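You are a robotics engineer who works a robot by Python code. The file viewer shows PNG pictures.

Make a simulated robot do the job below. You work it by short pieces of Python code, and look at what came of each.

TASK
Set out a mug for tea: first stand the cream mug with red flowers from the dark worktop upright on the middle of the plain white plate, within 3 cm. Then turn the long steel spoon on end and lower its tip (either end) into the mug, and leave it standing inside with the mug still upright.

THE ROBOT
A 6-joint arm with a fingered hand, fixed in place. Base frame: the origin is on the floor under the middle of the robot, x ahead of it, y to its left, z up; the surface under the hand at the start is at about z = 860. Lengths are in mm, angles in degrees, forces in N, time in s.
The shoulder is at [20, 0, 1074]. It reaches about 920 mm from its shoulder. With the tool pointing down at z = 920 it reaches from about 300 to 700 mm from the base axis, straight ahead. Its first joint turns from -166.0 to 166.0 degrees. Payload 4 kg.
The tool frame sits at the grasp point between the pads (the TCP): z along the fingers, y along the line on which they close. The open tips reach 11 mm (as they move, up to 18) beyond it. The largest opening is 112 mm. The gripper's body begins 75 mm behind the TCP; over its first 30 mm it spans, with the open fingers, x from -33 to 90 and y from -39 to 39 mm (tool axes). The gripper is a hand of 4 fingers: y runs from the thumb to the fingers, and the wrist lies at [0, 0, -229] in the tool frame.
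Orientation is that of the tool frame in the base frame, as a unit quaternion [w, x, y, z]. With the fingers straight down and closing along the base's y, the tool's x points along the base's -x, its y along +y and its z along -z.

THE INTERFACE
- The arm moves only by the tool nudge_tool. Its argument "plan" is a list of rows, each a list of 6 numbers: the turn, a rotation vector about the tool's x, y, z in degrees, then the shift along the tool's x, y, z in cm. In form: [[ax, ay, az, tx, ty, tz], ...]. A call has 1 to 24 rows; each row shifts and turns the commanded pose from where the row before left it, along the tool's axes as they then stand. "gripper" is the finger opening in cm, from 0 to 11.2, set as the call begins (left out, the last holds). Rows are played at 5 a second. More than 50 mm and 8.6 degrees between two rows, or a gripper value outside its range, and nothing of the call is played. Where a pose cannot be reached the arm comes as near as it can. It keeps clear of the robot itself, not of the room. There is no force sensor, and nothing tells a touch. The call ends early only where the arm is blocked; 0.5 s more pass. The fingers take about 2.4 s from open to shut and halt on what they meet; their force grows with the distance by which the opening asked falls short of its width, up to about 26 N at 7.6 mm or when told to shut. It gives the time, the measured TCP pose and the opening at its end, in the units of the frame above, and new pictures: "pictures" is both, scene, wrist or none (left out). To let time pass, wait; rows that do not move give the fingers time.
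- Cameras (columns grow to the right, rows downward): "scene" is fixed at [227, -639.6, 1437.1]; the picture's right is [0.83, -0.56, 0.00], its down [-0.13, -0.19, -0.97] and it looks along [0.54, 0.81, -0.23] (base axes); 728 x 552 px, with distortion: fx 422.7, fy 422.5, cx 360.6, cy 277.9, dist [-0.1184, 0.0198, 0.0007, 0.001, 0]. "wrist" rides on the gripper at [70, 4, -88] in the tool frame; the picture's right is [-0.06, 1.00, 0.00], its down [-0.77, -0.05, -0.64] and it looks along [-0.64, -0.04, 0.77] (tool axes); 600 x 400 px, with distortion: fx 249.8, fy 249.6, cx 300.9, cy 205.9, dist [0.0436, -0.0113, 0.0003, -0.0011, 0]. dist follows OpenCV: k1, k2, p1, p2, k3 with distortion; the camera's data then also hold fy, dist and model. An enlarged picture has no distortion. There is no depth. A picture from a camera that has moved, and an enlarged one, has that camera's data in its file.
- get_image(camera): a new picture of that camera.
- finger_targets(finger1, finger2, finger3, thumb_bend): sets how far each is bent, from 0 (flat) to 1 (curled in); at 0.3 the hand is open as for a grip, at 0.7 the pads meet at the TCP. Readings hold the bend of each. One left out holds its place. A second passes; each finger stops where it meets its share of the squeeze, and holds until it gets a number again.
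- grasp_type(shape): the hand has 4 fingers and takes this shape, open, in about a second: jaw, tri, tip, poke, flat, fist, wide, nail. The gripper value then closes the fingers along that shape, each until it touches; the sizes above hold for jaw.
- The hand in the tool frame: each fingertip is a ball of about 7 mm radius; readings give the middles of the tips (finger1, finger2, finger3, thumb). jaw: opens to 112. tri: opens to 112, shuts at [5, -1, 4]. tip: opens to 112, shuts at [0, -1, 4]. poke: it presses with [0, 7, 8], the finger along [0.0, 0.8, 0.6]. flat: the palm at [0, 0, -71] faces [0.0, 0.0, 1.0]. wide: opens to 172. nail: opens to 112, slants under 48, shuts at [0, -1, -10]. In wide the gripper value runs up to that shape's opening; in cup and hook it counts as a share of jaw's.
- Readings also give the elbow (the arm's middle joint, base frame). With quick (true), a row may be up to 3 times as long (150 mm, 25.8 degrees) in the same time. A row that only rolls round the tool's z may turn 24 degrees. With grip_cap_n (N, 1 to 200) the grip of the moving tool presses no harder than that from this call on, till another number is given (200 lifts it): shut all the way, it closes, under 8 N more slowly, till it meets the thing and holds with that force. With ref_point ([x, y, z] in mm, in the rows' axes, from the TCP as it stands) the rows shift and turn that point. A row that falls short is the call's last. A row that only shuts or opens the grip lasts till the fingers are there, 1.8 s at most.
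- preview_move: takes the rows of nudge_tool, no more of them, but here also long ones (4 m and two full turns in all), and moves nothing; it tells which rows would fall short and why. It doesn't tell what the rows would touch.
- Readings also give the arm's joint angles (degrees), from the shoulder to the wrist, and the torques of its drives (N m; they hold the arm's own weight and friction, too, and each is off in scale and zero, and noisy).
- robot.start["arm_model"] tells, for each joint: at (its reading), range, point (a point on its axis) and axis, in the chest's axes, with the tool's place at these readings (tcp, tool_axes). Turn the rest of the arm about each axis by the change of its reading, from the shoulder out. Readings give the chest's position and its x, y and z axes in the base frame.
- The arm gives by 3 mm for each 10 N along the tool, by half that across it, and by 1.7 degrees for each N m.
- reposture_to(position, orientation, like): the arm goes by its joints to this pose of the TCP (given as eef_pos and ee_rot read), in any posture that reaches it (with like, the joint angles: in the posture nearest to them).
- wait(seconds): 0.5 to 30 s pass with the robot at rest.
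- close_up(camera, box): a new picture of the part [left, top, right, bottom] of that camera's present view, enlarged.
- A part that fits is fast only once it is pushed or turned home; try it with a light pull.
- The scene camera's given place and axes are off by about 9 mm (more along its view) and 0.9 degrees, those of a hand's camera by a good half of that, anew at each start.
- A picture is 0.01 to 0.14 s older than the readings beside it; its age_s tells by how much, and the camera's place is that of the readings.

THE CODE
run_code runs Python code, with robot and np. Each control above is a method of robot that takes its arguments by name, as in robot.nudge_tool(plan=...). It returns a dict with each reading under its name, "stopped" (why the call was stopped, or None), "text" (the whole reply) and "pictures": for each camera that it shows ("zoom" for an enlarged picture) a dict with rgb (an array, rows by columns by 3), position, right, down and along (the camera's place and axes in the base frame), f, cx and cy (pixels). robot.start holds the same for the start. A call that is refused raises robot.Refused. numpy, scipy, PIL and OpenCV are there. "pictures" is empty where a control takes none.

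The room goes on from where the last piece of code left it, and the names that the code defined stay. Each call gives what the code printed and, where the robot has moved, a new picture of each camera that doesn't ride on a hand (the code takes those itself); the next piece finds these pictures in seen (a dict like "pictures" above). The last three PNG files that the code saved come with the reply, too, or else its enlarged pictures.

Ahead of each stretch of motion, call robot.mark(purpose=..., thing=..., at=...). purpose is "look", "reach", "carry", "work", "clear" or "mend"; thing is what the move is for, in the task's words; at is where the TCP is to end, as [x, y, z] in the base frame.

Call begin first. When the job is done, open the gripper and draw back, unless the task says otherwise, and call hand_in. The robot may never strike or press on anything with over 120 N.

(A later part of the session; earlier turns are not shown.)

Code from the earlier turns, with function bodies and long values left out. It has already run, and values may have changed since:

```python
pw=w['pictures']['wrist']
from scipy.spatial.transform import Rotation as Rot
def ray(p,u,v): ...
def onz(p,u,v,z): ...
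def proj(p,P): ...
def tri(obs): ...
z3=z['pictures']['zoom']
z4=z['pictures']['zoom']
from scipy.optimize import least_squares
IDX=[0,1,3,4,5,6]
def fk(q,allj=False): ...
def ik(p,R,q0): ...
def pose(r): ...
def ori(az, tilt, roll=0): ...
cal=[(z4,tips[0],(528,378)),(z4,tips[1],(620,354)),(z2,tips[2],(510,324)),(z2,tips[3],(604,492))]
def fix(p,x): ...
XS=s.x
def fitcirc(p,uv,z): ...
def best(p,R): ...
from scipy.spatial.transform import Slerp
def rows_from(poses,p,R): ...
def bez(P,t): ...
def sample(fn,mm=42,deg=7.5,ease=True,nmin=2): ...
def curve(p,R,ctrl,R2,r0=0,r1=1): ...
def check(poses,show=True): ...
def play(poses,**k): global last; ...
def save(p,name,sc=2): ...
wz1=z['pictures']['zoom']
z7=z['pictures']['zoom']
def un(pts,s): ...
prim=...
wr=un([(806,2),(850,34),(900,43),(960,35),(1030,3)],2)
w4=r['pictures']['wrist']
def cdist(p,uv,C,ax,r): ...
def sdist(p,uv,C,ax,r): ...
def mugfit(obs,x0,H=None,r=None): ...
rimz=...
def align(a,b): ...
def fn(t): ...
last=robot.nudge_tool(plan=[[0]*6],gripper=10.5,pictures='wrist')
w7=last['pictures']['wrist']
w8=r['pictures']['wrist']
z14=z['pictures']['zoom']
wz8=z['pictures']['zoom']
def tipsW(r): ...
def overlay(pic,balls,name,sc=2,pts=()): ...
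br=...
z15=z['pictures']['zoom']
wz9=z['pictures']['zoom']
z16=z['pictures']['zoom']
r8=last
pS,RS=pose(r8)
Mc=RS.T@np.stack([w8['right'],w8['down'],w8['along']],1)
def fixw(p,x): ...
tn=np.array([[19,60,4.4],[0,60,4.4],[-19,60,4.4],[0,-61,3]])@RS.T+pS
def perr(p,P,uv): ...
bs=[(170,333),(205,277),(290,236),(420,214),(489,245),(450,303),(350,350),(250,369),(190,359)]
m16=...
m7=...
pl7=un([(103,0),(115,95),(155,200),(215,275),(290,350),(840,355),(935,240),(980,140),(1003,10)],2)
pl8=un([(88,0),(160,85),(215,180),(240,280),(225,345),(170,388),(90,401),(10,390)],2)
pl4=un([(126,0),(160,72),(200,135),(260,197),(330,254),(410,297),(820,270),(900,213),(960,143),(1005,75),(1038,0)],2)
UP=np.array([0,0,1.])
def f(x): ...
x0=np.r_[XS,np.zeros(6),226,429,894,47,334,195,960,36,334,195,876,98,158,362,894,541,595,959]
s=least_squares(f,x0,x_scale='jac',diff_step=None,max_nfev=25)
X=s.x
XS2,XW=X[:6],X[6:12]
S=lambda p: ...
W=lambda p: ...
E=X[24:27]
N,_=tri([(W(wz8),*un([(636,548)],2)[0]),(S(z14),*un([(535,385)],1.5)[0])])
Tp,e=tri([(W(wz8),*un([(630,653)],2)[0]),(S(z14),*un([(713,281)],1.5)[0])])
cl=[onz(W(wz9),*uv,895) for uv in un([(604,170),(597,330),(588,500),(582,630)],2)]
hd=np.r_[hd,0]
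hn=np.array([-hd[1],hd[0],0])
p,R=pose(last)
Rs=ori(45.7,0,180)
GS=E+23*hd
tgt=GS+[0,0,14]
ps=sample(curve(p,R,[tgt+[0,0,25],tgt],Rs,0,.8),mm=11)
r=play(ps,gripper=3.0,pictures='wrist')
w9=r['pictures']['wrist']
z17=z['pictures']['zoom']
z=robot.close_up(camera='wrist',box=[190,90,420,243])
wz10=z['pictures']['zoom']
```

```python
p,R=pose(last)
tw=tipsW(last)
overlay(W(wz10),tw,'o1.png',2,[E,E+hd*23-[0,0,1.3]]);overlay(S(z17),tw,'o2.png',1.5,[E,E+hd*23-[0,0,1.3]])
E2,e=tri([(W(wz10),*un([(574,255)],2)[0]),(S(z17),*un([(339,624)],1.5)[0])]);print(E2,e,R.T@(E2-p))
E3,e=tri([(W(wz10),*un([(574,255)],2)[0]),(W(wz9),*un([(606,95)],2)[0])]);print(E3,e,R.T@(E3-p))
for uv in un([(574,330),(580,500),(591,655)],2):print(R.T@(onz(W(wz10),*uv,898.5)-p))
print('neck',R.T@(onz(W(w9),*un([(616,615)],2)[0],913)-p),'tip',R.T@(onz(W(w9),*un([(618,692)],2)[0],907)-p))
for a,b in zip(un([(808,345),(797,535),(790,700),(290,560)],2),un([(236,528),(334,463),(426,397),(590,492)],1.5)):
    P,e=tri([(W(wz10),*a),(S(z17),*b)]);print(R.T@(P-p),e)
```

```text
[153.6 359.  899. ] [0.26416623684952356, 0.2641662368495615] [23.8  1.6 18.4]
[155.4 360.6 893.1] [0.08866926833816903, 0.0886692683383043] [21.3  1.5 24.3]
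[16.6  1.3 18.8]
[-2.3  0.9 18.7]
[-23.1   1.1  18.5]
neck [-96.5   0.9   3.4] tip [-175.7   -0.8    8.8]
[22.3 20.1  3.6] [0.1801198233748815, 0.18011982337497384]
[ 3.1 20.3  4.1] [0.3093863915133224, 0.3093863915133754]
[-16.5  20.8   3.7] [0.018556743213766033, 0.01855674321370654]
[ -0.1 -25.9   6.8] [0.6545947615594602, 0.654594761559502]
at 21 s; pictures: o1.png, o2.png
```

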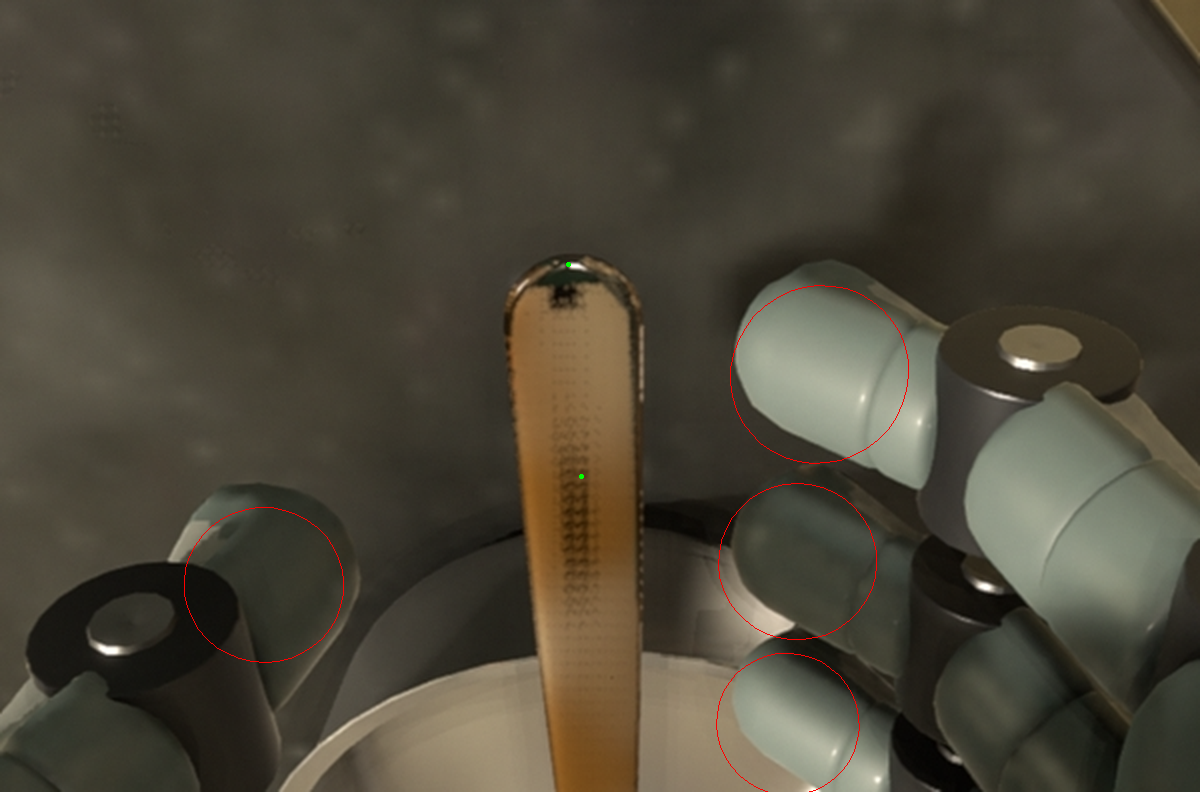

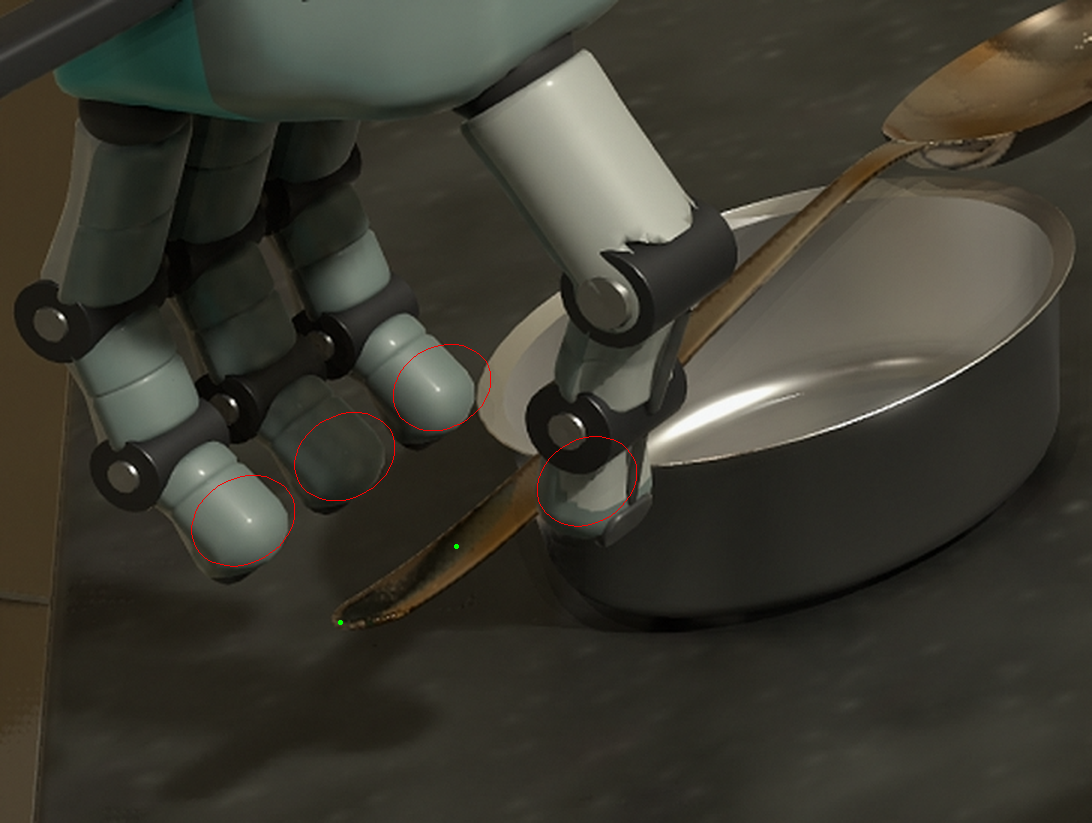

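```python
last=robot.nudge_tool(plan=[[0,0,0,-.1,.1,.7],[0,0,0,-.05,.05,.55],[0,0,0,0,0,.27]],gripper=2.4,pictures='wrist');print(last['text'])
z=robot.close_up(camera='scene',box=[70,395,140,448]);z18=z['pictures']['zoom'];save(z18,'z18.png',1.5)
z=robot.close_up(camera='wrist',box=[190,110,420,263]);wz11=z['pictures']['zoom'];save(wz11,'wz11.png',2)
```

```text
time: 22.0
eef_pos: [171.9, 377.1, 901.9]
ee_rot: [-0.004, -0.389, 0.921, -0.001]
grip_width: 24.1
shape: jaw
bend: [0.62, 0.62, 0.62, 0.62]
fingertips: [[17.8, 18.4, 3.7], [-0.3, 18.2, 3.8], [-19.5, 17.8, 3.8], [-0.5, -18.6, 2.7]]
joint angles: [-68.1, 32.3, 0.0, 120.9, -0.1, 27.2, -67.6]
joint torques: [0.53, -15.41, 0.05, -4.11, -0.06, 0.12, 0.05]
elbow: [110.0, 221.4, 1385.1]
joints allow a turn about the tool's z of: [240.0, -100.0]
chest position: [-0.3, 0.0, 1073.4]
chest axes: [[1.0, 0.0, 0.0], [0.0, 1.0, 0.0], [0.0, 0.0, 1.0]]
at 22 s; pictures: scene, z18.png, wz11.png
```

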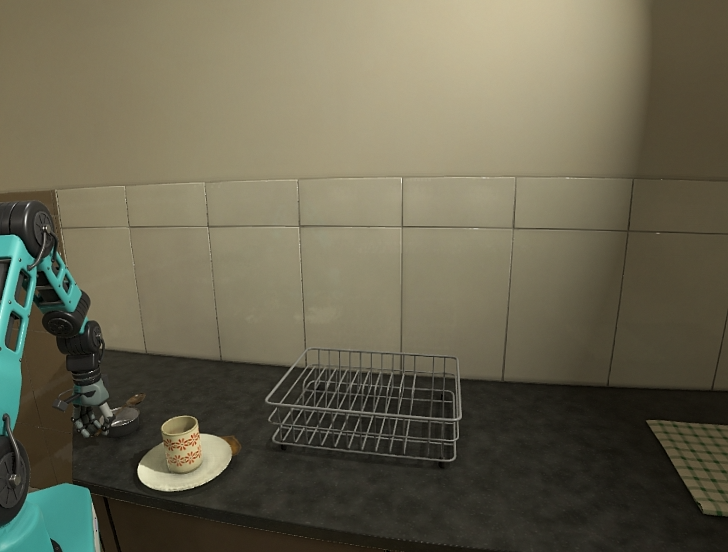

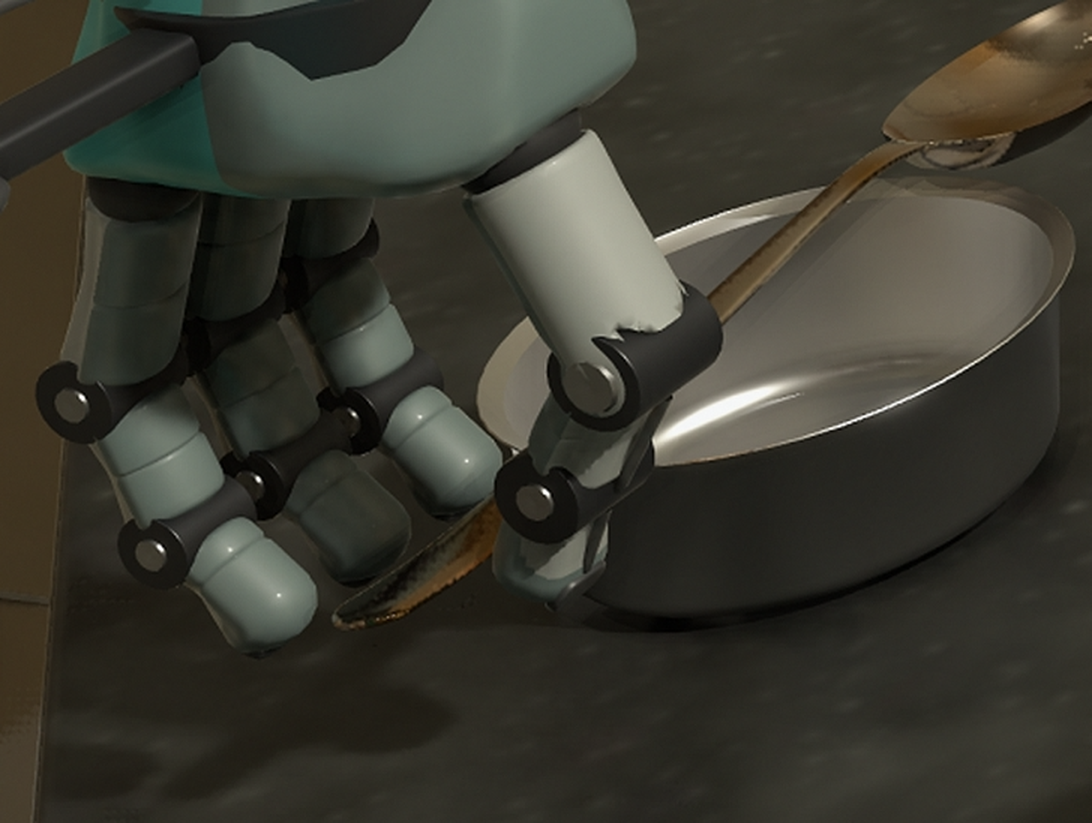

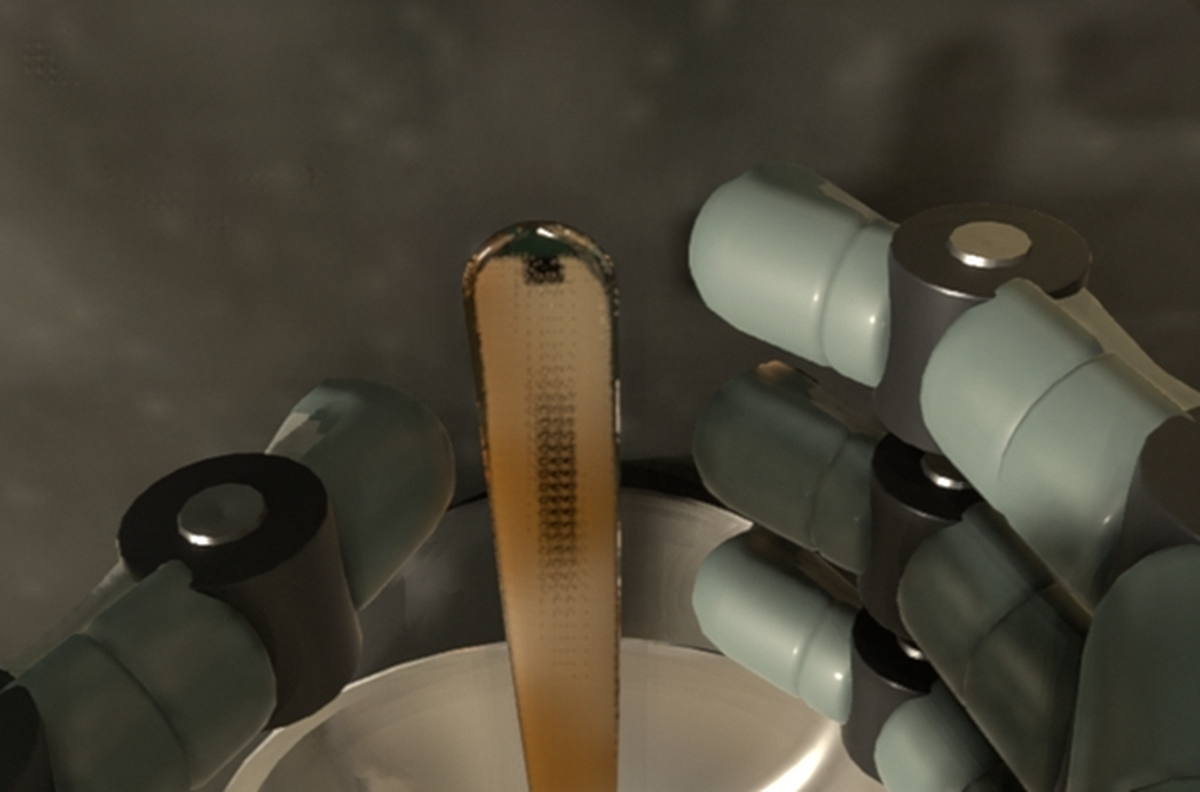

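```python
last=robot.nudge_tool(plan=[[0,0,0,0,-.06,.06],[0]*6,[0]*6,[0]*6],gripper=0,grip_cap_n=15,pictures='wrist');print(last['text'])
w12=last['pictures']['wrist'];save(w12,'w12.png')
z=robot.close_up(camera='scene',box=[70,385,150,445]);z19=z['pictures']['zoom'];save(z19,'z19.png',1.5)
z=robot.close_up(camera='wrist',box=[190,110,420,263]);wz12=z['pictures']['zoom'];save(wz12,'wz12.png',2)
```

```text
time: 23.9
eef_pos: [171.9, 377.6, 901.0]
ee_rot: [-0.004, -0.389, 0.921, -0.001]
grip_width: 4.0
shape: jaw
bend: [0.72, 0.69, 0.71, 0.72]
fingertips: [[19.5, 3.3, 2.7], [-0.4, 9.0, 3.4], [-19.4, 4.6, 2.1], [0.2, -2.6, -1.1]]
joint angles: [-68.0, 32.4, 0.0, 121.0, -0.1, 27.0, -67.7]
joint torques: [0.17, -15.42, -0.28, -3.49, -0.07, 0.07, -0.06]
elbow: [113.0, 222.3, 1385.7]
joints allow a turn about the tool's z of: [240.0, -100.0]
chest position: [-0.3, 0.0, 1073.4]
chest axes: [[1.0, 0.0, 0.0], [0.0, 1.0, 0.0], [0.0, 0.0, 1.0]]
at 24 s; pictures: scene, w12.png, z19.png, wz12.png
```

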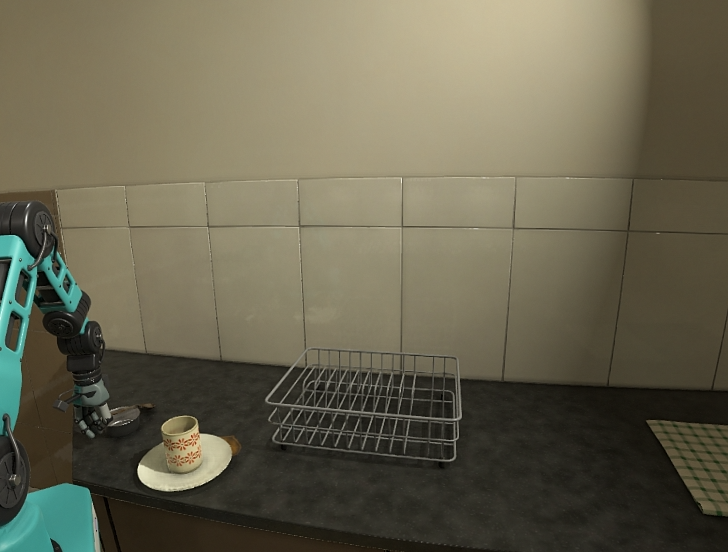

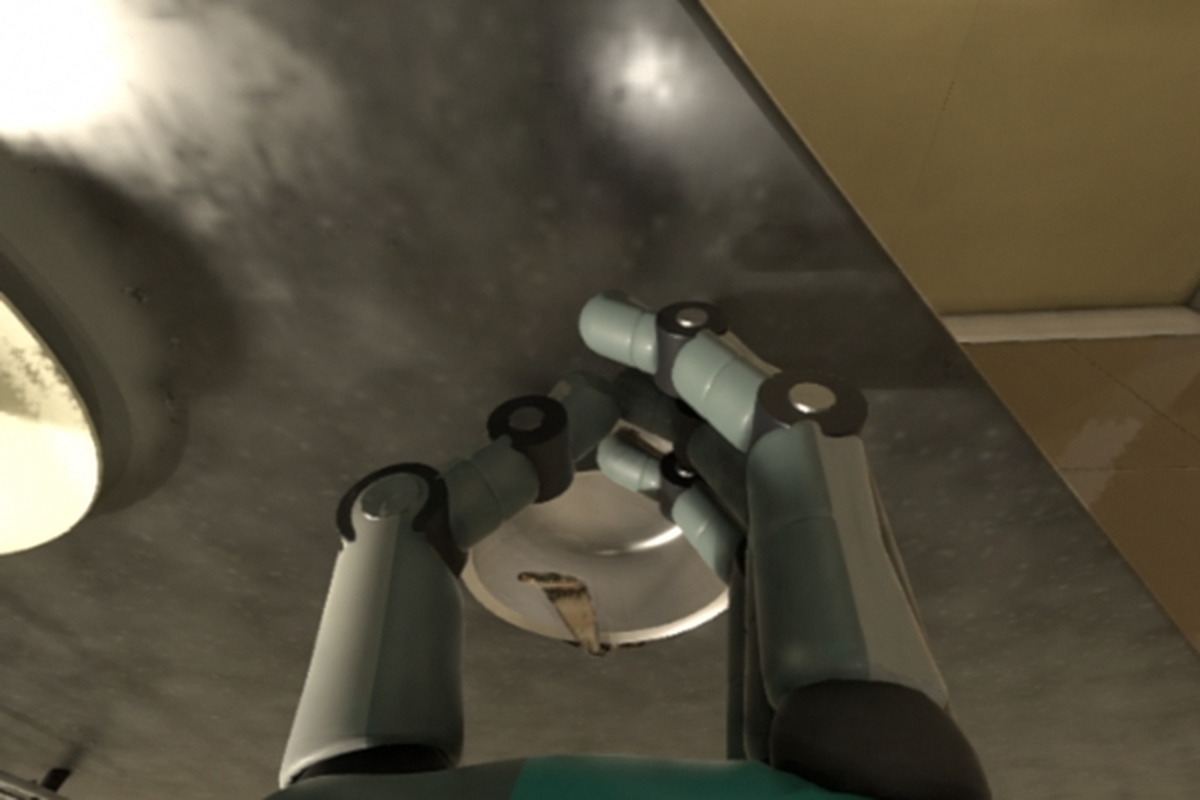

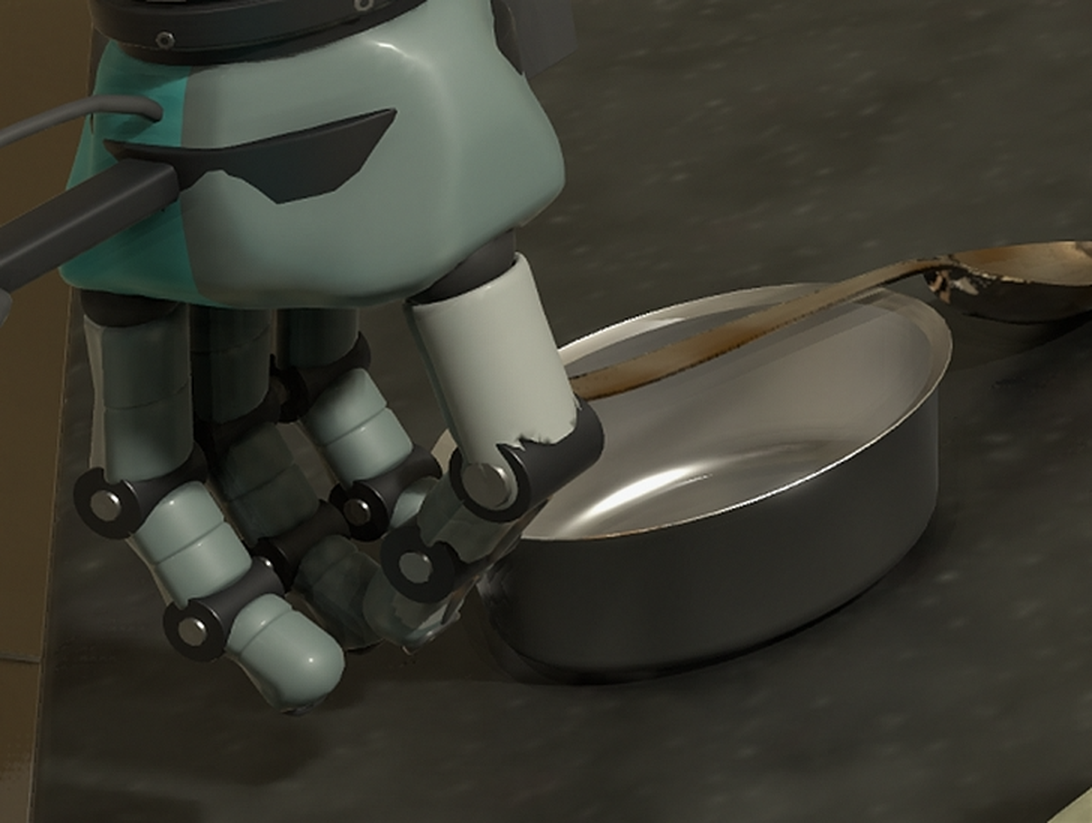

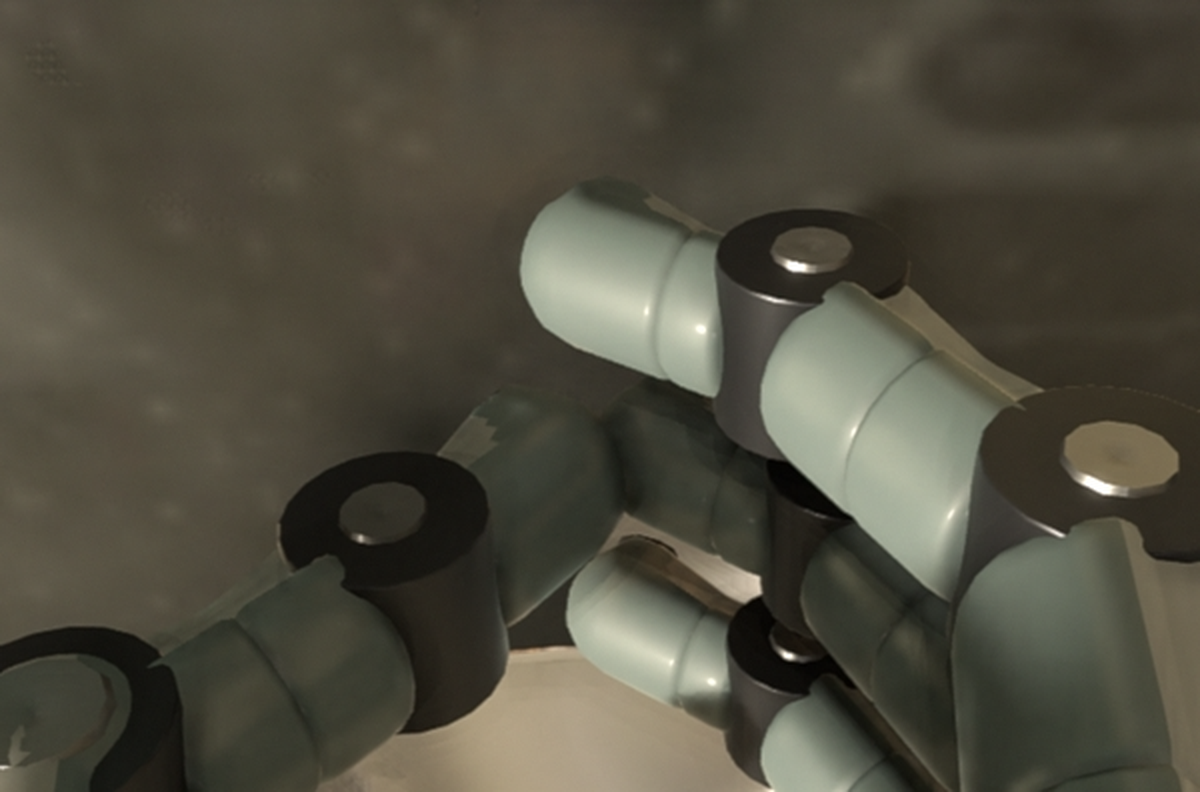

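```python
z=robot.close_up(camera='scene',box=[90,380,170,440]);z20=z['pictures']['zoom'];save(z20,'z20.png',1.5)
w=robot.get_image(camera='wrist');w13=w['pictures']['wrist'];save(w13,'w13.png')
z=robot.close_up(camera='wrist',box=[210,240,390,360]);wz13=z['pictures']['zoom'];save(wz13,'wz13.png',2)
```

```text
at 24 s; pictures: z20.png, w13.png, wz13.png
```

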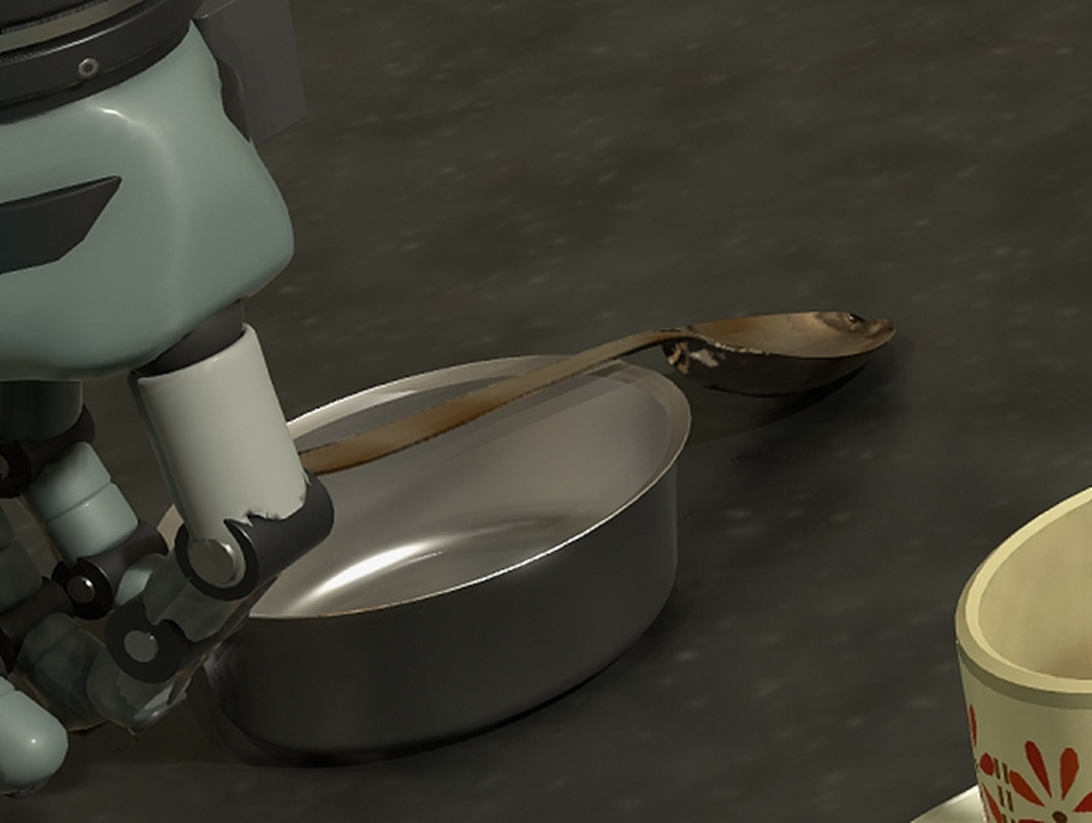

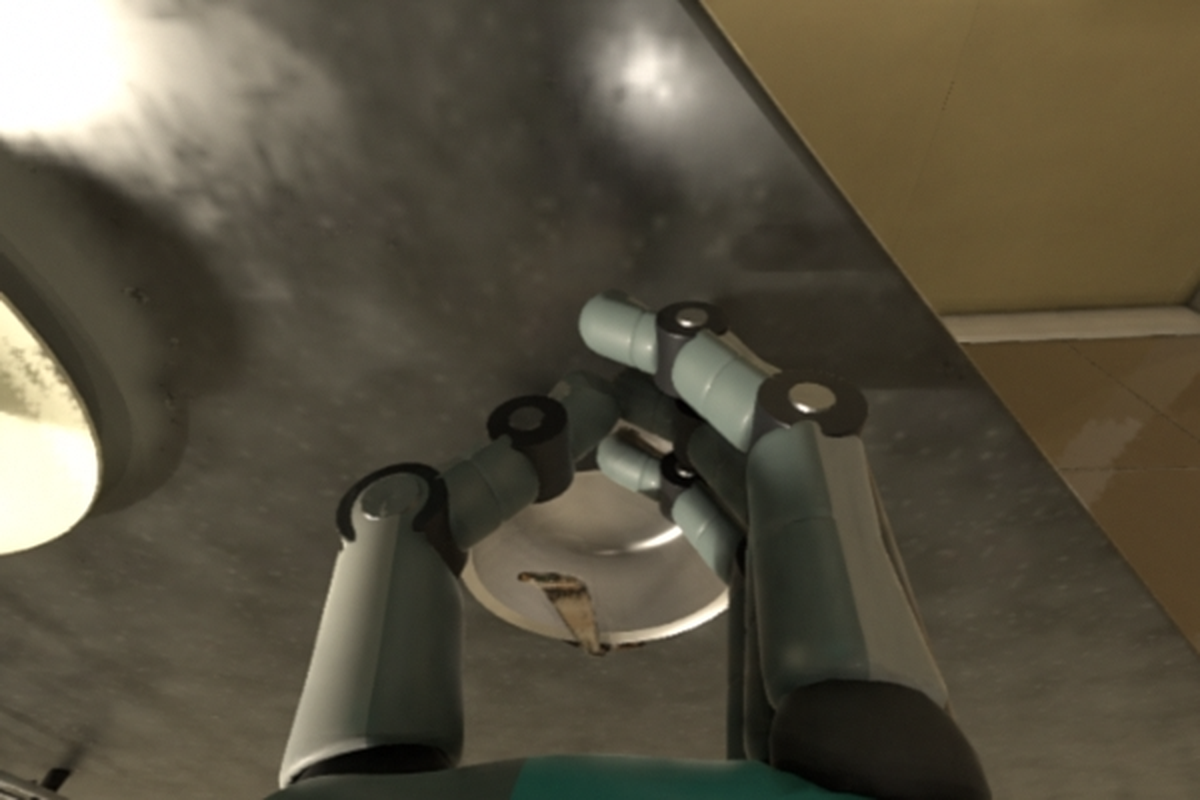

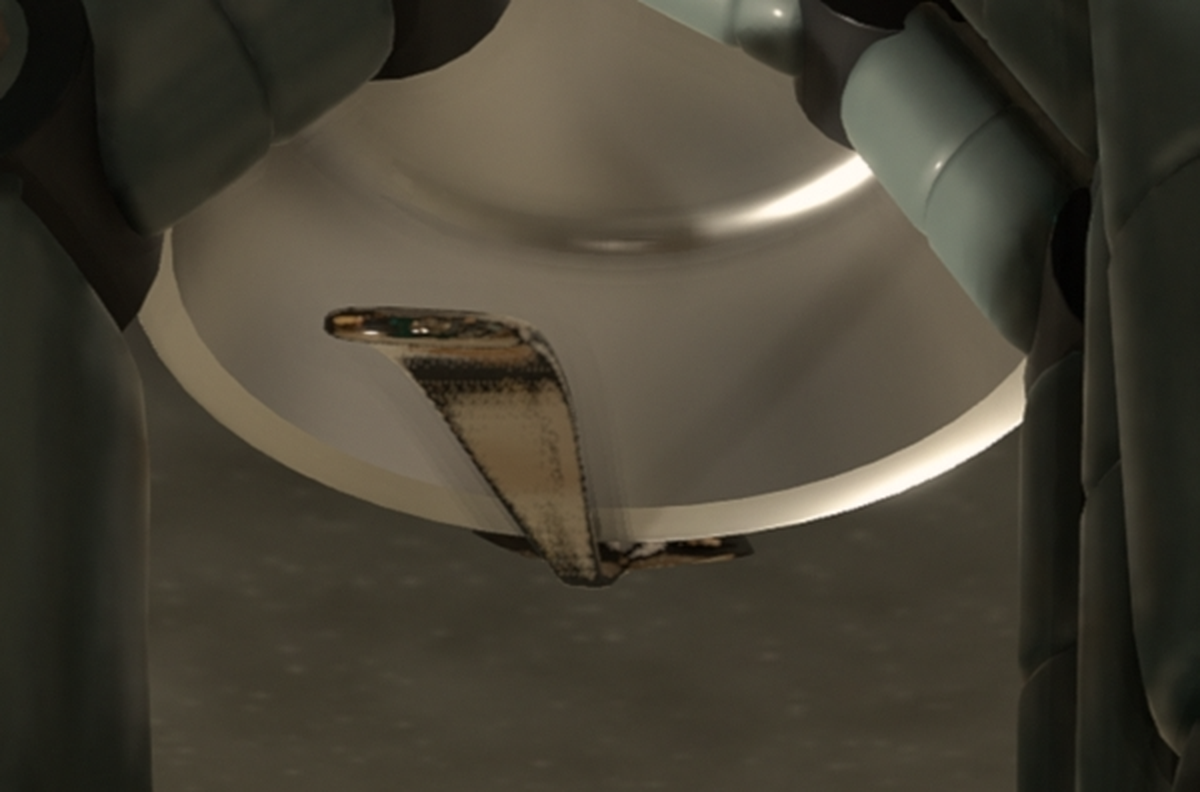

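```python
prof=np.array([(0,899.3),(7,898.8),(16,898),(28,898.2),(37.5,898.6),(46.4,900.1),(58,902.2),(74,905.3),(96.3,909.4),(125.3,913.8),(196.5,907.4)])-[0,899.3]
def spoon(x,s_):
    # x: end xyz, azimuth, pitch down
    s_=np.atleast_1d(s_).astype(float);h=np.interp(s_,prof[:,0],prof[:,1]);ph=np.radians(x[4]);az=np.radians(x[3])
    a=s_*np.cos(ph)+h*np.sin(ph);b=-s_*np.sin(ph)+h*np.cos(ph)
    return x[:3]+np.outer(a,[np.cos(az),np.sin(az),0])+np.outer(b,[0,0,1])
def ldist(p,uv,P):
    U=proj(p,P);out=[]
    for x in uv:
        i=min(np.argmin(np.linalg.norm(U-x,axis=1)),len(U)-2);tg=U[i+1]-U[i];tg/=np.linalg.norm(tg);d=x-U[i]
        out.append((d[0]*tg[1]-d[1]*tg[0])*((P[i]-p['position'])@p['along'])/p['f'])
    return out
def f(x):
    r=perr(S(z20),spoon(x,196.5)[0],un([(893,325)],1.5)[0])+perr(S(z20),spoon(x,125.3)[0],un([(680,333)],1.5)[0])
    r+=perr(W(wz13),spoon(x,0)[0],un([(420,325)],2)[0])+perr(W(wz13),spoon(x,125.3)[0],un([(592,575)],2)[0])
    r+=ldist(S(z20),np.array(un([(320,461),(430,422),(520,388),(600,353)],1.5)),spoon(x,np.arange(0,125.)))
    return r
s=least_squares(f,[190,395,935,43,28]);SP=s.x;print(SP,s.fun)
print(spoon(SP,[0,10,20,30,60,100,125,196]))
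p,R=pose(last);print('end in tool',R.T@(SP[:3]-p))
for tilt in(45,50,55):
    for roll in(90,-90):
        Rr=ori(SP[3],tilt,roll);print(tilt,roll,'y',Rr[:,1]*100,best(spoon(SP,20)[0],Rr),best(spoon(SP,20)[0]-Rr[:,2]*50,Rr))
```

```text
[189.4 382.3 934.8  47.1  25.1] [-0.3  0.4  0.4 -1.5 -0.1 -1.  -0.2 -0.8 -0.8  0.  -0.4  0.4]
[[189.4 382.3 934.8]
 [195.3 388.7 929.9]
 [201.3 395.2 925.2]
 [207.6 401.9 921.2]
 [227.3 423.1 912.3]
 [254.1 451.9 902. ]
 [270.6 469.7 894.8]
 [312.5 514.8 858.9]]
end in tool [-15.3  -9.2 -34. ]
45 90 y [-48.1 -51.8 -70.7] (0.0, array([ -83.5,   33.3,  146.4,   30.6,  -34.5, -133.9])) (16.1, array([ -87.5,   23.7,  147. ,   29.4,  -21.4, -135.7]))
45 -90 y [48.1 51.8 70.7] (0.0, array([-83.5,  33.3, 146.4,  30.6, -34.5,  46.1])) (16.1, array([-87.5,  23.7, 147. ,  29.4, -21.4,  44.3]))
50 90 y [-43.8 -47.1 -76.6] (8.3, array([ -86.8,   36.6,  147. ,   38.2,  -37.4, -125.5])) (28.9, array([ -91.4,   26.7,  147. ,   35.5,  -22.6, -128.8]))
50 -90 y [43.8 47.1 76.6] (8.3, array([-86.8,  36.6, 147. ,  38.2, -37.4,  54.5])) (28.9, array([-91.4,  26.7, 147. ,  35.5, -22.6,  51.2]))
55 90 y [-39.1 -42.  -81.9] (18.1, array([ -90.2,   40.4,  147. ,   46.6,  -38.7, -115.9])) (40.8, array([ -95.8,   30.9,  147. ,   42.8,  -23.3, -120. ]))
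55 -90 y [39.1 42.  81.9] (18.1, array([-90.2,  40.4, 147. ,  46.6, -38.7,  64. ])) (40.8, array([-95.8,  30.9, 147. ,  42.8, -23.3,  60. ]))
at 24 s; pictures: none, as the robot has not moved
```

```python
def pinchR(az,pitch,psi):
    a=np.radians(az);h=np.array([np.cos(a),np.sin(a),0]);n_=np.array([-h[1],h[0],0]);ph=np.radians(pitch);ps_=np.radians(psi)
    y=np.sin(ph)*h+np.cos(ph)*UP;d=np.cos(ph)*h-np.sin(ph)*UP;z_=np.cos(ps_)*d-np.sin(ps_)*n_
    return np.stack([np.cross(y,z_),y,z_],1)
for pitch in(32,36,40,45):
    for psi in(10,20,25,30):
        Rr=pinchR(SP[3],pitch,psi);g=spoon(SP,20)[0]-Rr[:,2]*3
        a=ik(g,Rr,[-83,33,140,30,-30,46]);b=ik(g+(SP[:3]-spoon(SP,20)[0])*1.8,Rr,a[0])
        print(pitch,psi,a[0],round(a[1],1),b[0],round(b[1],1))
```

```text
32 10 [-99.8  47.1 147.   60.9 -27.8  82.8] 6.3 [-104.6   41.8  147.    57.6  -17.8   79.9] 22.9
32 20 [-103.    48.3  141.7   61.5  -14.3   81.3] 0.0 [-108.2   45.2  146.9   61.5  -10.8   85.7] 0.0
32 25 [-103.9   49.1  137.6   61.8   -7.1   79. ] 0.0 [-108.8   45.8  142.8   61.5   -3.6   83. ] 0.0
32 30 [-104.5   50.3  133.4   62.6   -0.2   76.7] 0.0 [-109.2   46.9  138.5   62.2    3.1   80.4] 0.0
36 10 [-97.5  43.4 147.   55.3 -28.1  75.4] 0.6 [-102.    38.1  147.    52.5  -18.1   73. ] 17.2
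36 20 [-101.1   45.   140.3   56.8  -12.7   74. ] 0.0 [-106.1   41.6  145.4   57.1   -9.5   78.2] 0.0
36 25 [-102.3   46.2  136.5   57.9   -5.6   72.6] 0.0 [-107.    42.8  141.5   57.9   -2.4   76.5] 0.0
36 30 [-103.1   47.8  132.4   59.4    1.2   71. ] 0.0 [-107.6   44.3  137.5   59.1    4.3   74.7] 0.0
40 10 [-94.9  39.5 145.2  48.4 -25.3  66. ] 0.0 [-99.5  34.9 147.   47.8 -18.   66.8] 10.6
40 20 [-99.1  42.  138.8  52.3 -10.5  66.9] 0.0 [-103.9   38.4  143.7   52.8   -7.5   71. ] 0.0
40 25 [-100.5   43.7  135.1   54.2   -3.5   66.4] 0.0 [-105.1   40.1  140.    54.4   -0.6   70.2] 0.0
40 30 [-101.6   45.6  131.2   56.3    3.    65.4] 0.0 [-106.    42.   136.2   56.2    5.9   69. ] 0.0
45 10 [-91.6  35.6 142.5  40.8 -20.5  55.7] 0.0 [-96.4  31.6 147.   42.2 -17.4  59.8] 1.6
45 20 [-96.6  38.9 136.6  47.1  -6.8  58.8] 0.0 [-101.1   35.1  141.4   47.8   -4.2   62.7] 0.0
45 25 [-98.3  41.  133.1  49.8  -0.3  59.1] 0.0 [-102.7   37.2  138.    50.2    2.3   62.7] 0.0
45 30 [-99.6  43.2 129.4  52.6   5.9  58.6] 0.0 [-103.8   39.4  134.3   52.7    8.5   62.1] 0.0
at 24 s; pictures: none, as the robot has not moved
```

```python
robot.mark(purpose='mend',thing='long steel spoon',at=[199,393,927])
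last=robot.grasp_type(shape='tip');print(last['text'])
p,R=pose(last)
Rk=pinchR(SP[3],38,20)
hdir=(spoon(SP,20)[0]-SP[:3]);hdir/=np.linalg.norm(hdir)
prek=SP[:3]-hdir*16-Rk[:,2]*3+[0,0,2]
ps=sample(curve(p,R,[p+[-18,-18,75],prek+[-25,-22,55],prek],Rk,0.12,0.95),mm=25,deg=8.0)
check(ps)
sp_pts=spoon(SP,np.arange(0,125.,3));t=np.linspace(0,2*np.pi,80);rimp=np.c_[220.5+47*np.cos(t),426.9+47*np.sin(t),np.full(80,897.5)]
for i,(a,b) in enumerate(ps):
    o=max(26,112-47*0.2*(i+1))/2
    pts=np.array([[0,-o-7,3],[0,-max(o+10,32),-15],[0,-max(o+5,52),-37],[0,o+7,4],[0,max(o+10,35),-12],[0,55,-37],[19,86,-15],[-19,86,-15]])@b.T+a
    print(i,round(np.min(np.linalg.norm(pts[:,None]-sp_pts,axis=2))),round(np.min(np.linalg.norm(pts[:,None]-rimp,axis=2))),round(pts[:,2].min()))
print(robot.preview_move(plan=rows_from(ps,p,R))['text'])
```

```text
time: 24.8
eef_pos: [172.0, 377.6, 901.0]
ee_rot: [-0.004, -0.389, 0.921, -0.001]
grip_width: 111.9
shape: tip
bend: [0.06, 0.31, 0.1, 0.31]
fingertips: [[19.3, 83.0, -8.3], [0.6, 59.6, 6.2], [-18.8, 81.1, -4.8], [-0.3, -57.1, 6.5]]
joint angles: [-68.0, 32.4, 0.0, 120.9, -0.1, 27.0, -67.7]
joint torques: [0.66, -14.88, 0.29, -3.91, -0.12, -0.01, -0.06]
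elbow: [113.0, 222.3, 1385.7]
chest position: [-0.3, 0.0, 1073.4]
chest axes: [[1.0, 0.0, 0.0], [0.0, 1.0, 0.0], [0.0, 0.0, 1.0]]
[169.3 374.8 912.4] [-68.1  30.5 121.2  -0.3  28.7 -67.6] 0.0
[165.3 370.3 930.3] [-68.3  27.1 123.1  -0.3  28.3 -64.6] 0.0
[163.2 367.8 940.3] [-68.7  24.  126.8  -0.1  23.3 -58.1] 0.0
[161.4 365.5 949.1] [-69.4  21.3 130.4   0.8  18.2 -51.2] 0.0
[160.1 363.4 956.8] [-70.7  18.9 133.7   2.4  13.1 -44. ] 0.0
[159.2 361.7 963.2] [-72.6  17.1 136.8   4.7   8.  -36.1] 0.0
[158.7 360.4 968.3] [-75.2  15.8 139.6   7.9   2.9 -27.5] 0.0
[158.6 359.4 972.2] [-78.5  15.2 142.2  12.1  -1.8 -17.8] 0.0
[159.  358.8 974.7] [-82.4  15.5 144.4  17.3  -6.   -7. ] 0.0
[159.8 358.7 975.8] [-86.8  16.8 146.3  23.3  -9.5   4.9] 0.0
[161.1 359.1 975.5] [-91.3  19.  147.   29.6 -10.8  17.3] 2.3
[162.9 359.9 973.8] [-95.4  22.  147.   35.9 -10.7  29.7] 5.1
[165.2 361.3 970.6] [-99.2  25.8 147.   41.9 -10.4  42.3] 5.7
[168.  363.3 965.8] [-102.4   30.2  147.    47.5  -10.    54.9] 3.8
[171.3 365.8 959.5] [-104.8   34.8  146.8   52.2   -9.2   67. ] 0.0
[174.2 368.2 953.4] [-105.8   38.1  145.1   54.8   -7.2   73.9] 0.0
[177.5 371.1 946.2] [-105.    39.6  144.6   54.9   -8.3   74.2] 0.0
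0 53 48 909
1 53 55 926
2 53 59 935
3 55 64 942
4 54 70 948
5 53 76 953
6 53 81 957
7 53 85 961
8 54 87 964
9 54 88 964
10 54 86 963
11 52 83 960
12 49 77 955
13 43 71 950
14 36 62 943
15 31 54 934
16 25 46 927
would fall short: row 11, 12, 13, 14, 15, 16 (row 11: joint 3 at its end (1 is at the shoulder); short by 2.0 mm and 4.0 degrees; another posture of the arm reaches the last pose)
fingertips at the last pose, as now bent (base frame): [[197.0, 421.0, 1013.0], [207.0, 399.0, 991.0], [217.0, 389.0, 1017.0], [158.0, 347.0, 898.0]]
at 25 s; pictures: scene
```

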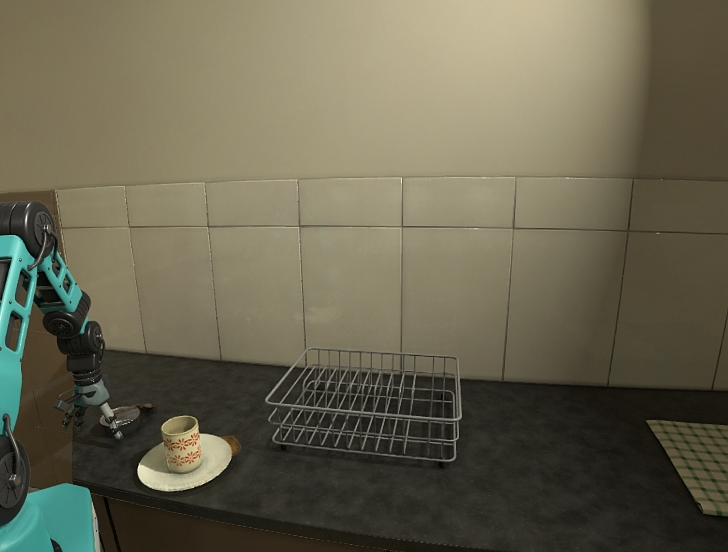

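```python
z=robot.close_up(camera='scene',box=[90,380,170,440]);z21=z['pictures']['zoom'];save(z21,'z21.png',1.5)
z=robot.close_up(camera='wrist',box=[210,240,390,360]);wz14=z['pictures']['zoom'];save(wz14,'wz14.png',2)
```

```text
at 25 s; pictures: z21.png, wz14.png
```

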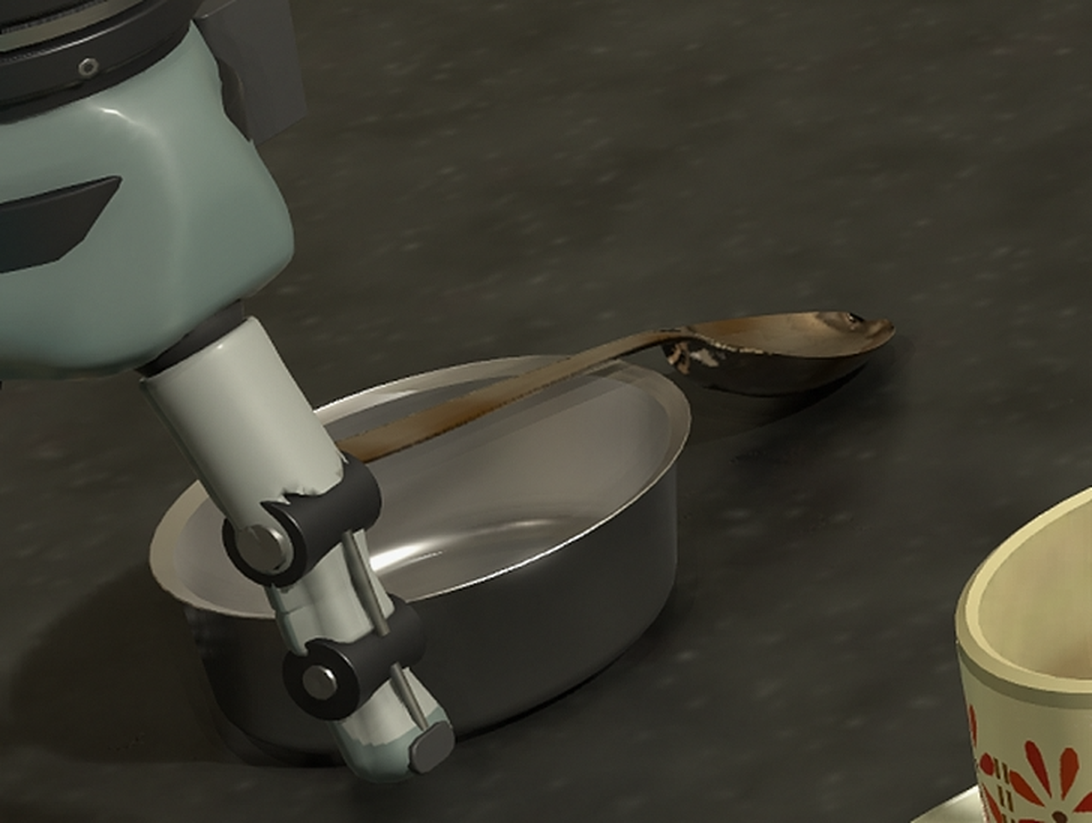

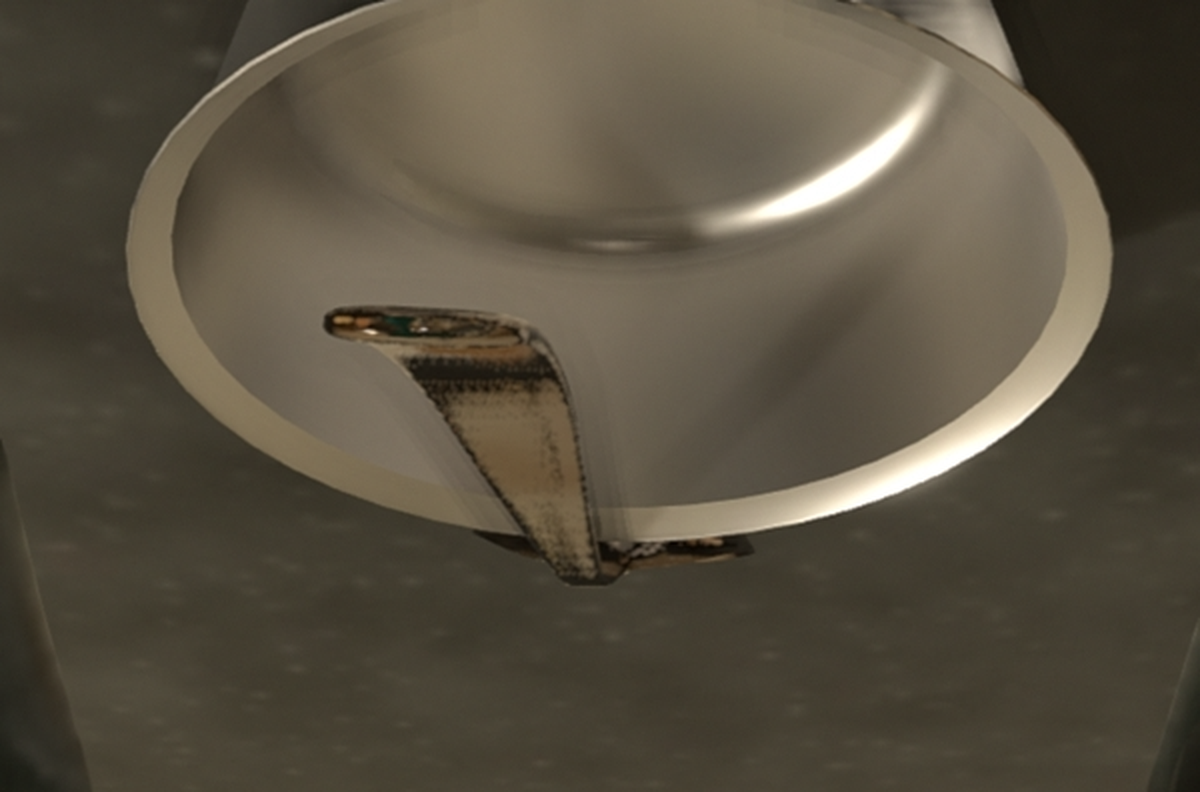

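```python
p,R=pose(last)
qa=ik(p,R,np.array(last['joint angles'])[IDX])[0];qb=ik(prek,Rk,[-105,40,144,55,-8,74])[0]
def fn(t):
    u=np.clip((t-.12)/.83,0,1)
    return bez([p,p+[-12,-12,70],prek+[-16,-14,45],prek],t),fk(qa+(qb-qa)*u)[:3,:3]
Rfix=fk(qb)[:3,:3]
def fn2(t):
    a,b=fn(t);U,_,V=np.linalg.svd(b);return a,U@V
ps=sample(fn2,mm=25,deg=8.2)
check(ps)
pv=robot.preview_move(plan=rows_from(ps,p,R))['text'];print(pv)
if 'every row is in reach' in pv:
    r=play(ps,gripper=2.6,pictures='wrist');w15=r['pictures']['wrist'];save(w15,'w15.png')
    z=robot.close_up(camera='scene',box=[75,375,165,443]);z22=z['pictures']['zoom'];save(z22,'z22.png',1.5)
    z=robot.close_up(camera='wrist',box=[190,110,420,263]);wz15=z['pictures']['zoom'];save(wz15,'wz15.png',2)
```

```text
[170.  375.5 912.8] [-68.   30.6 121.   -0.3  28.8 -67.6] 0.0
[167.6 372.7 928.2] [-69.4  28.3 121.2   1.4  30.7 -63.3] 0.0
[166.6 371.2 935.9] [-71.8  27.2 121.5   4.9  31.3 -55.3] 0.0
[165.7 369.8 942.9] [-74.3  26.2 121.9   8.6  31.6 -47.4] 0.0
[165.  368.4 949.3] [-77.   25.5 122.4  12.4  31.6 -39.6] 0.0
[164.5 367.2 954.9] [-79.7  24.9 122.9  16.3  31.2 -31.8] 0.0
[164.2 366.2 959.7] [-82.5  24.6 123.7  20.2  30.4 -23.9] 0.0
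[164.1 365.3 963.8] [-85.3  24.5 124.7  24.2  29.1 -15.9] 0.0
[164.3 364.6 966.9] [-88.   24.6 125.9  28.   27.3  -7.6] 0.0
[164.7 364.1 969. ] [-90.8  25.  127.4  31.7  24.9   0.9] 0.0
[165.4 363.9 970.1] [-93.4  25.6 129.1  35.2  21.9   9.8] 0.0
[166.4 363.9 970. ] [-95.9  26.6 131.2  38.5  18.4  19.2] 0.0
[167.6 364.3 968.8] [-98.3  27.9 133.6  41.6  14.2  29.1] 0.0
[169.2 365.  966.4] [-100.5   29.7  136.2   44.8    9.4   39.6] 0.0
[171.1 366.1 962.6] [-102.5   32.   139.1   48.     4.    50.8] 0.0
[173.2 367.6 957.6] [-104.3   35.1  142.3   51.5   -2.    63. ] 0.0
[175.1 369.  952.9] [-105.5   38.   144.7   54.5   -6.9   72.9] 0.0
[177.5 371.1 946.2] [-105.    39.6  144.6   54.9   -8.3   74.2] 0.0
would fall short: row 11, 12, 13, 14, 15 (row 11: the arm would meet the robot's body; short by 1.0 mm and 7.0 degrees; another posture of the arm reaches the last pose)
fingertips at the last pose, as now bent (base frame): [[196.0, 421.0, 1013.0], [207.0, 399.0, 990.0], [217.0, 389.0, 1016.0], [158.0, 347.0, 898.0]]
at 25 s; pictures: scene
```

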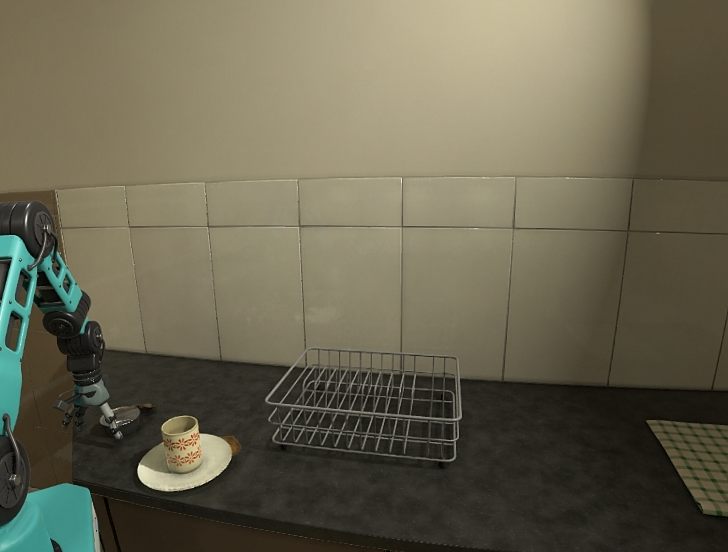

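```python
def orth(b):
    U,_,V=np.linalg.svd(b);return U@V
def prev(ps):
    p,R=pose(last);return robot.preview_move(plan=rows_from(ps,p,R))['text'].split('\n')[0]
def mk(c1,c2,Rend,pend,mix,t0=.12,t1=.95):
    qb=ik(pend,Rend,[-105,40,144,55,-8,74])[0];sl=Slerp([0,1],Rot.from_matrix([R,Rend]))
    def fn(t):
        u=np.clip((t-t0)/(t1-t0),0,1);A=orth(fk(qa+(qb-qa)*u)[:3,:3])
        return bez([p,p+c1,pend+c2,pend],t),Slerp([0,1],Rot.from_matrix([A,sl(u).as_matrix()]))(mix).as_matrix()
    return sample(fn,mm=25,deg=8.2)
for mix in(0,.3,.6,1):
    for c1,c2 in(([-12,-12,70],[-16,-14,45]),([-12,-12,70],[-8,0,20])):
        ps=mk(np.array(c1),np.array(c2),Rk,prek,mix);print(mix,c2,len(ps),prev(ps))
```

```text
0 [-16, -14, 45] 18 would fall short: row 11, 12, 13, 14, 15 (row 11: the arm would meet the robot's body; short by 1.0 mm and 7.0 degrees; another posture of the arm reaches the last pose)
0 [-8, 0, 20] 18 would fall short: row 11, 12, 13, 14, 15, 16 (row 11: the arm would meet the robot's body; short by 1.0 mm and 5.0 degrees; another posture of the arm reaches the last pose)
0.3 [-16, -14, 45] 17 would fall short: row 11, 12, 13, 14, 15, 16 (row 11: the arm would meet the robot's body; short by 1.0 mm and 8.0 degrees; another posture of the arm reaches the last pose)
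0.3 [-8, 0, 20] 17 would fall short: row 11, 12, 13, 14, 15, 16 (row 11: the arm would meet the robot's body; short by 1.0 mm and 5.0 degrees; another posture of the arm reaches the last pose)
0.6 [-16, -14, 45] 17 would fall short: row 11, 12, 13, 14, 15, 16 (row 11: the arm would meet the robot's body; short by 1.0 mm and 4.0 degrees; another posture of the arm reaches the last pose)
0.6 [-8, 0, 20] 17 would fall short: row 12, 13, 14, 15, 16, 17 (row 12: the arm would meet the robot's body; short by 1.0 mm and 8.0 degrees; another posture of the arm reaches the last pose)
1 [-16, -14, 45] 16 would fall short: row 11, 12, 13, 14, 15 (row 11: joint 3 at its end (1 is at the shoulder); short by 2.0 mm and 6.0 degrees; another posture of the arm reaches the last pose)
1 [-8, 0, 20] 16 would fall short: row 12, 13, 14, 15, 16 (row 12: the arm would meet the robot's body; short by 2.0 mm and 8.0 degrees; another posture of the arm reaches the last pose)
at 25 s; pictures: scene
```

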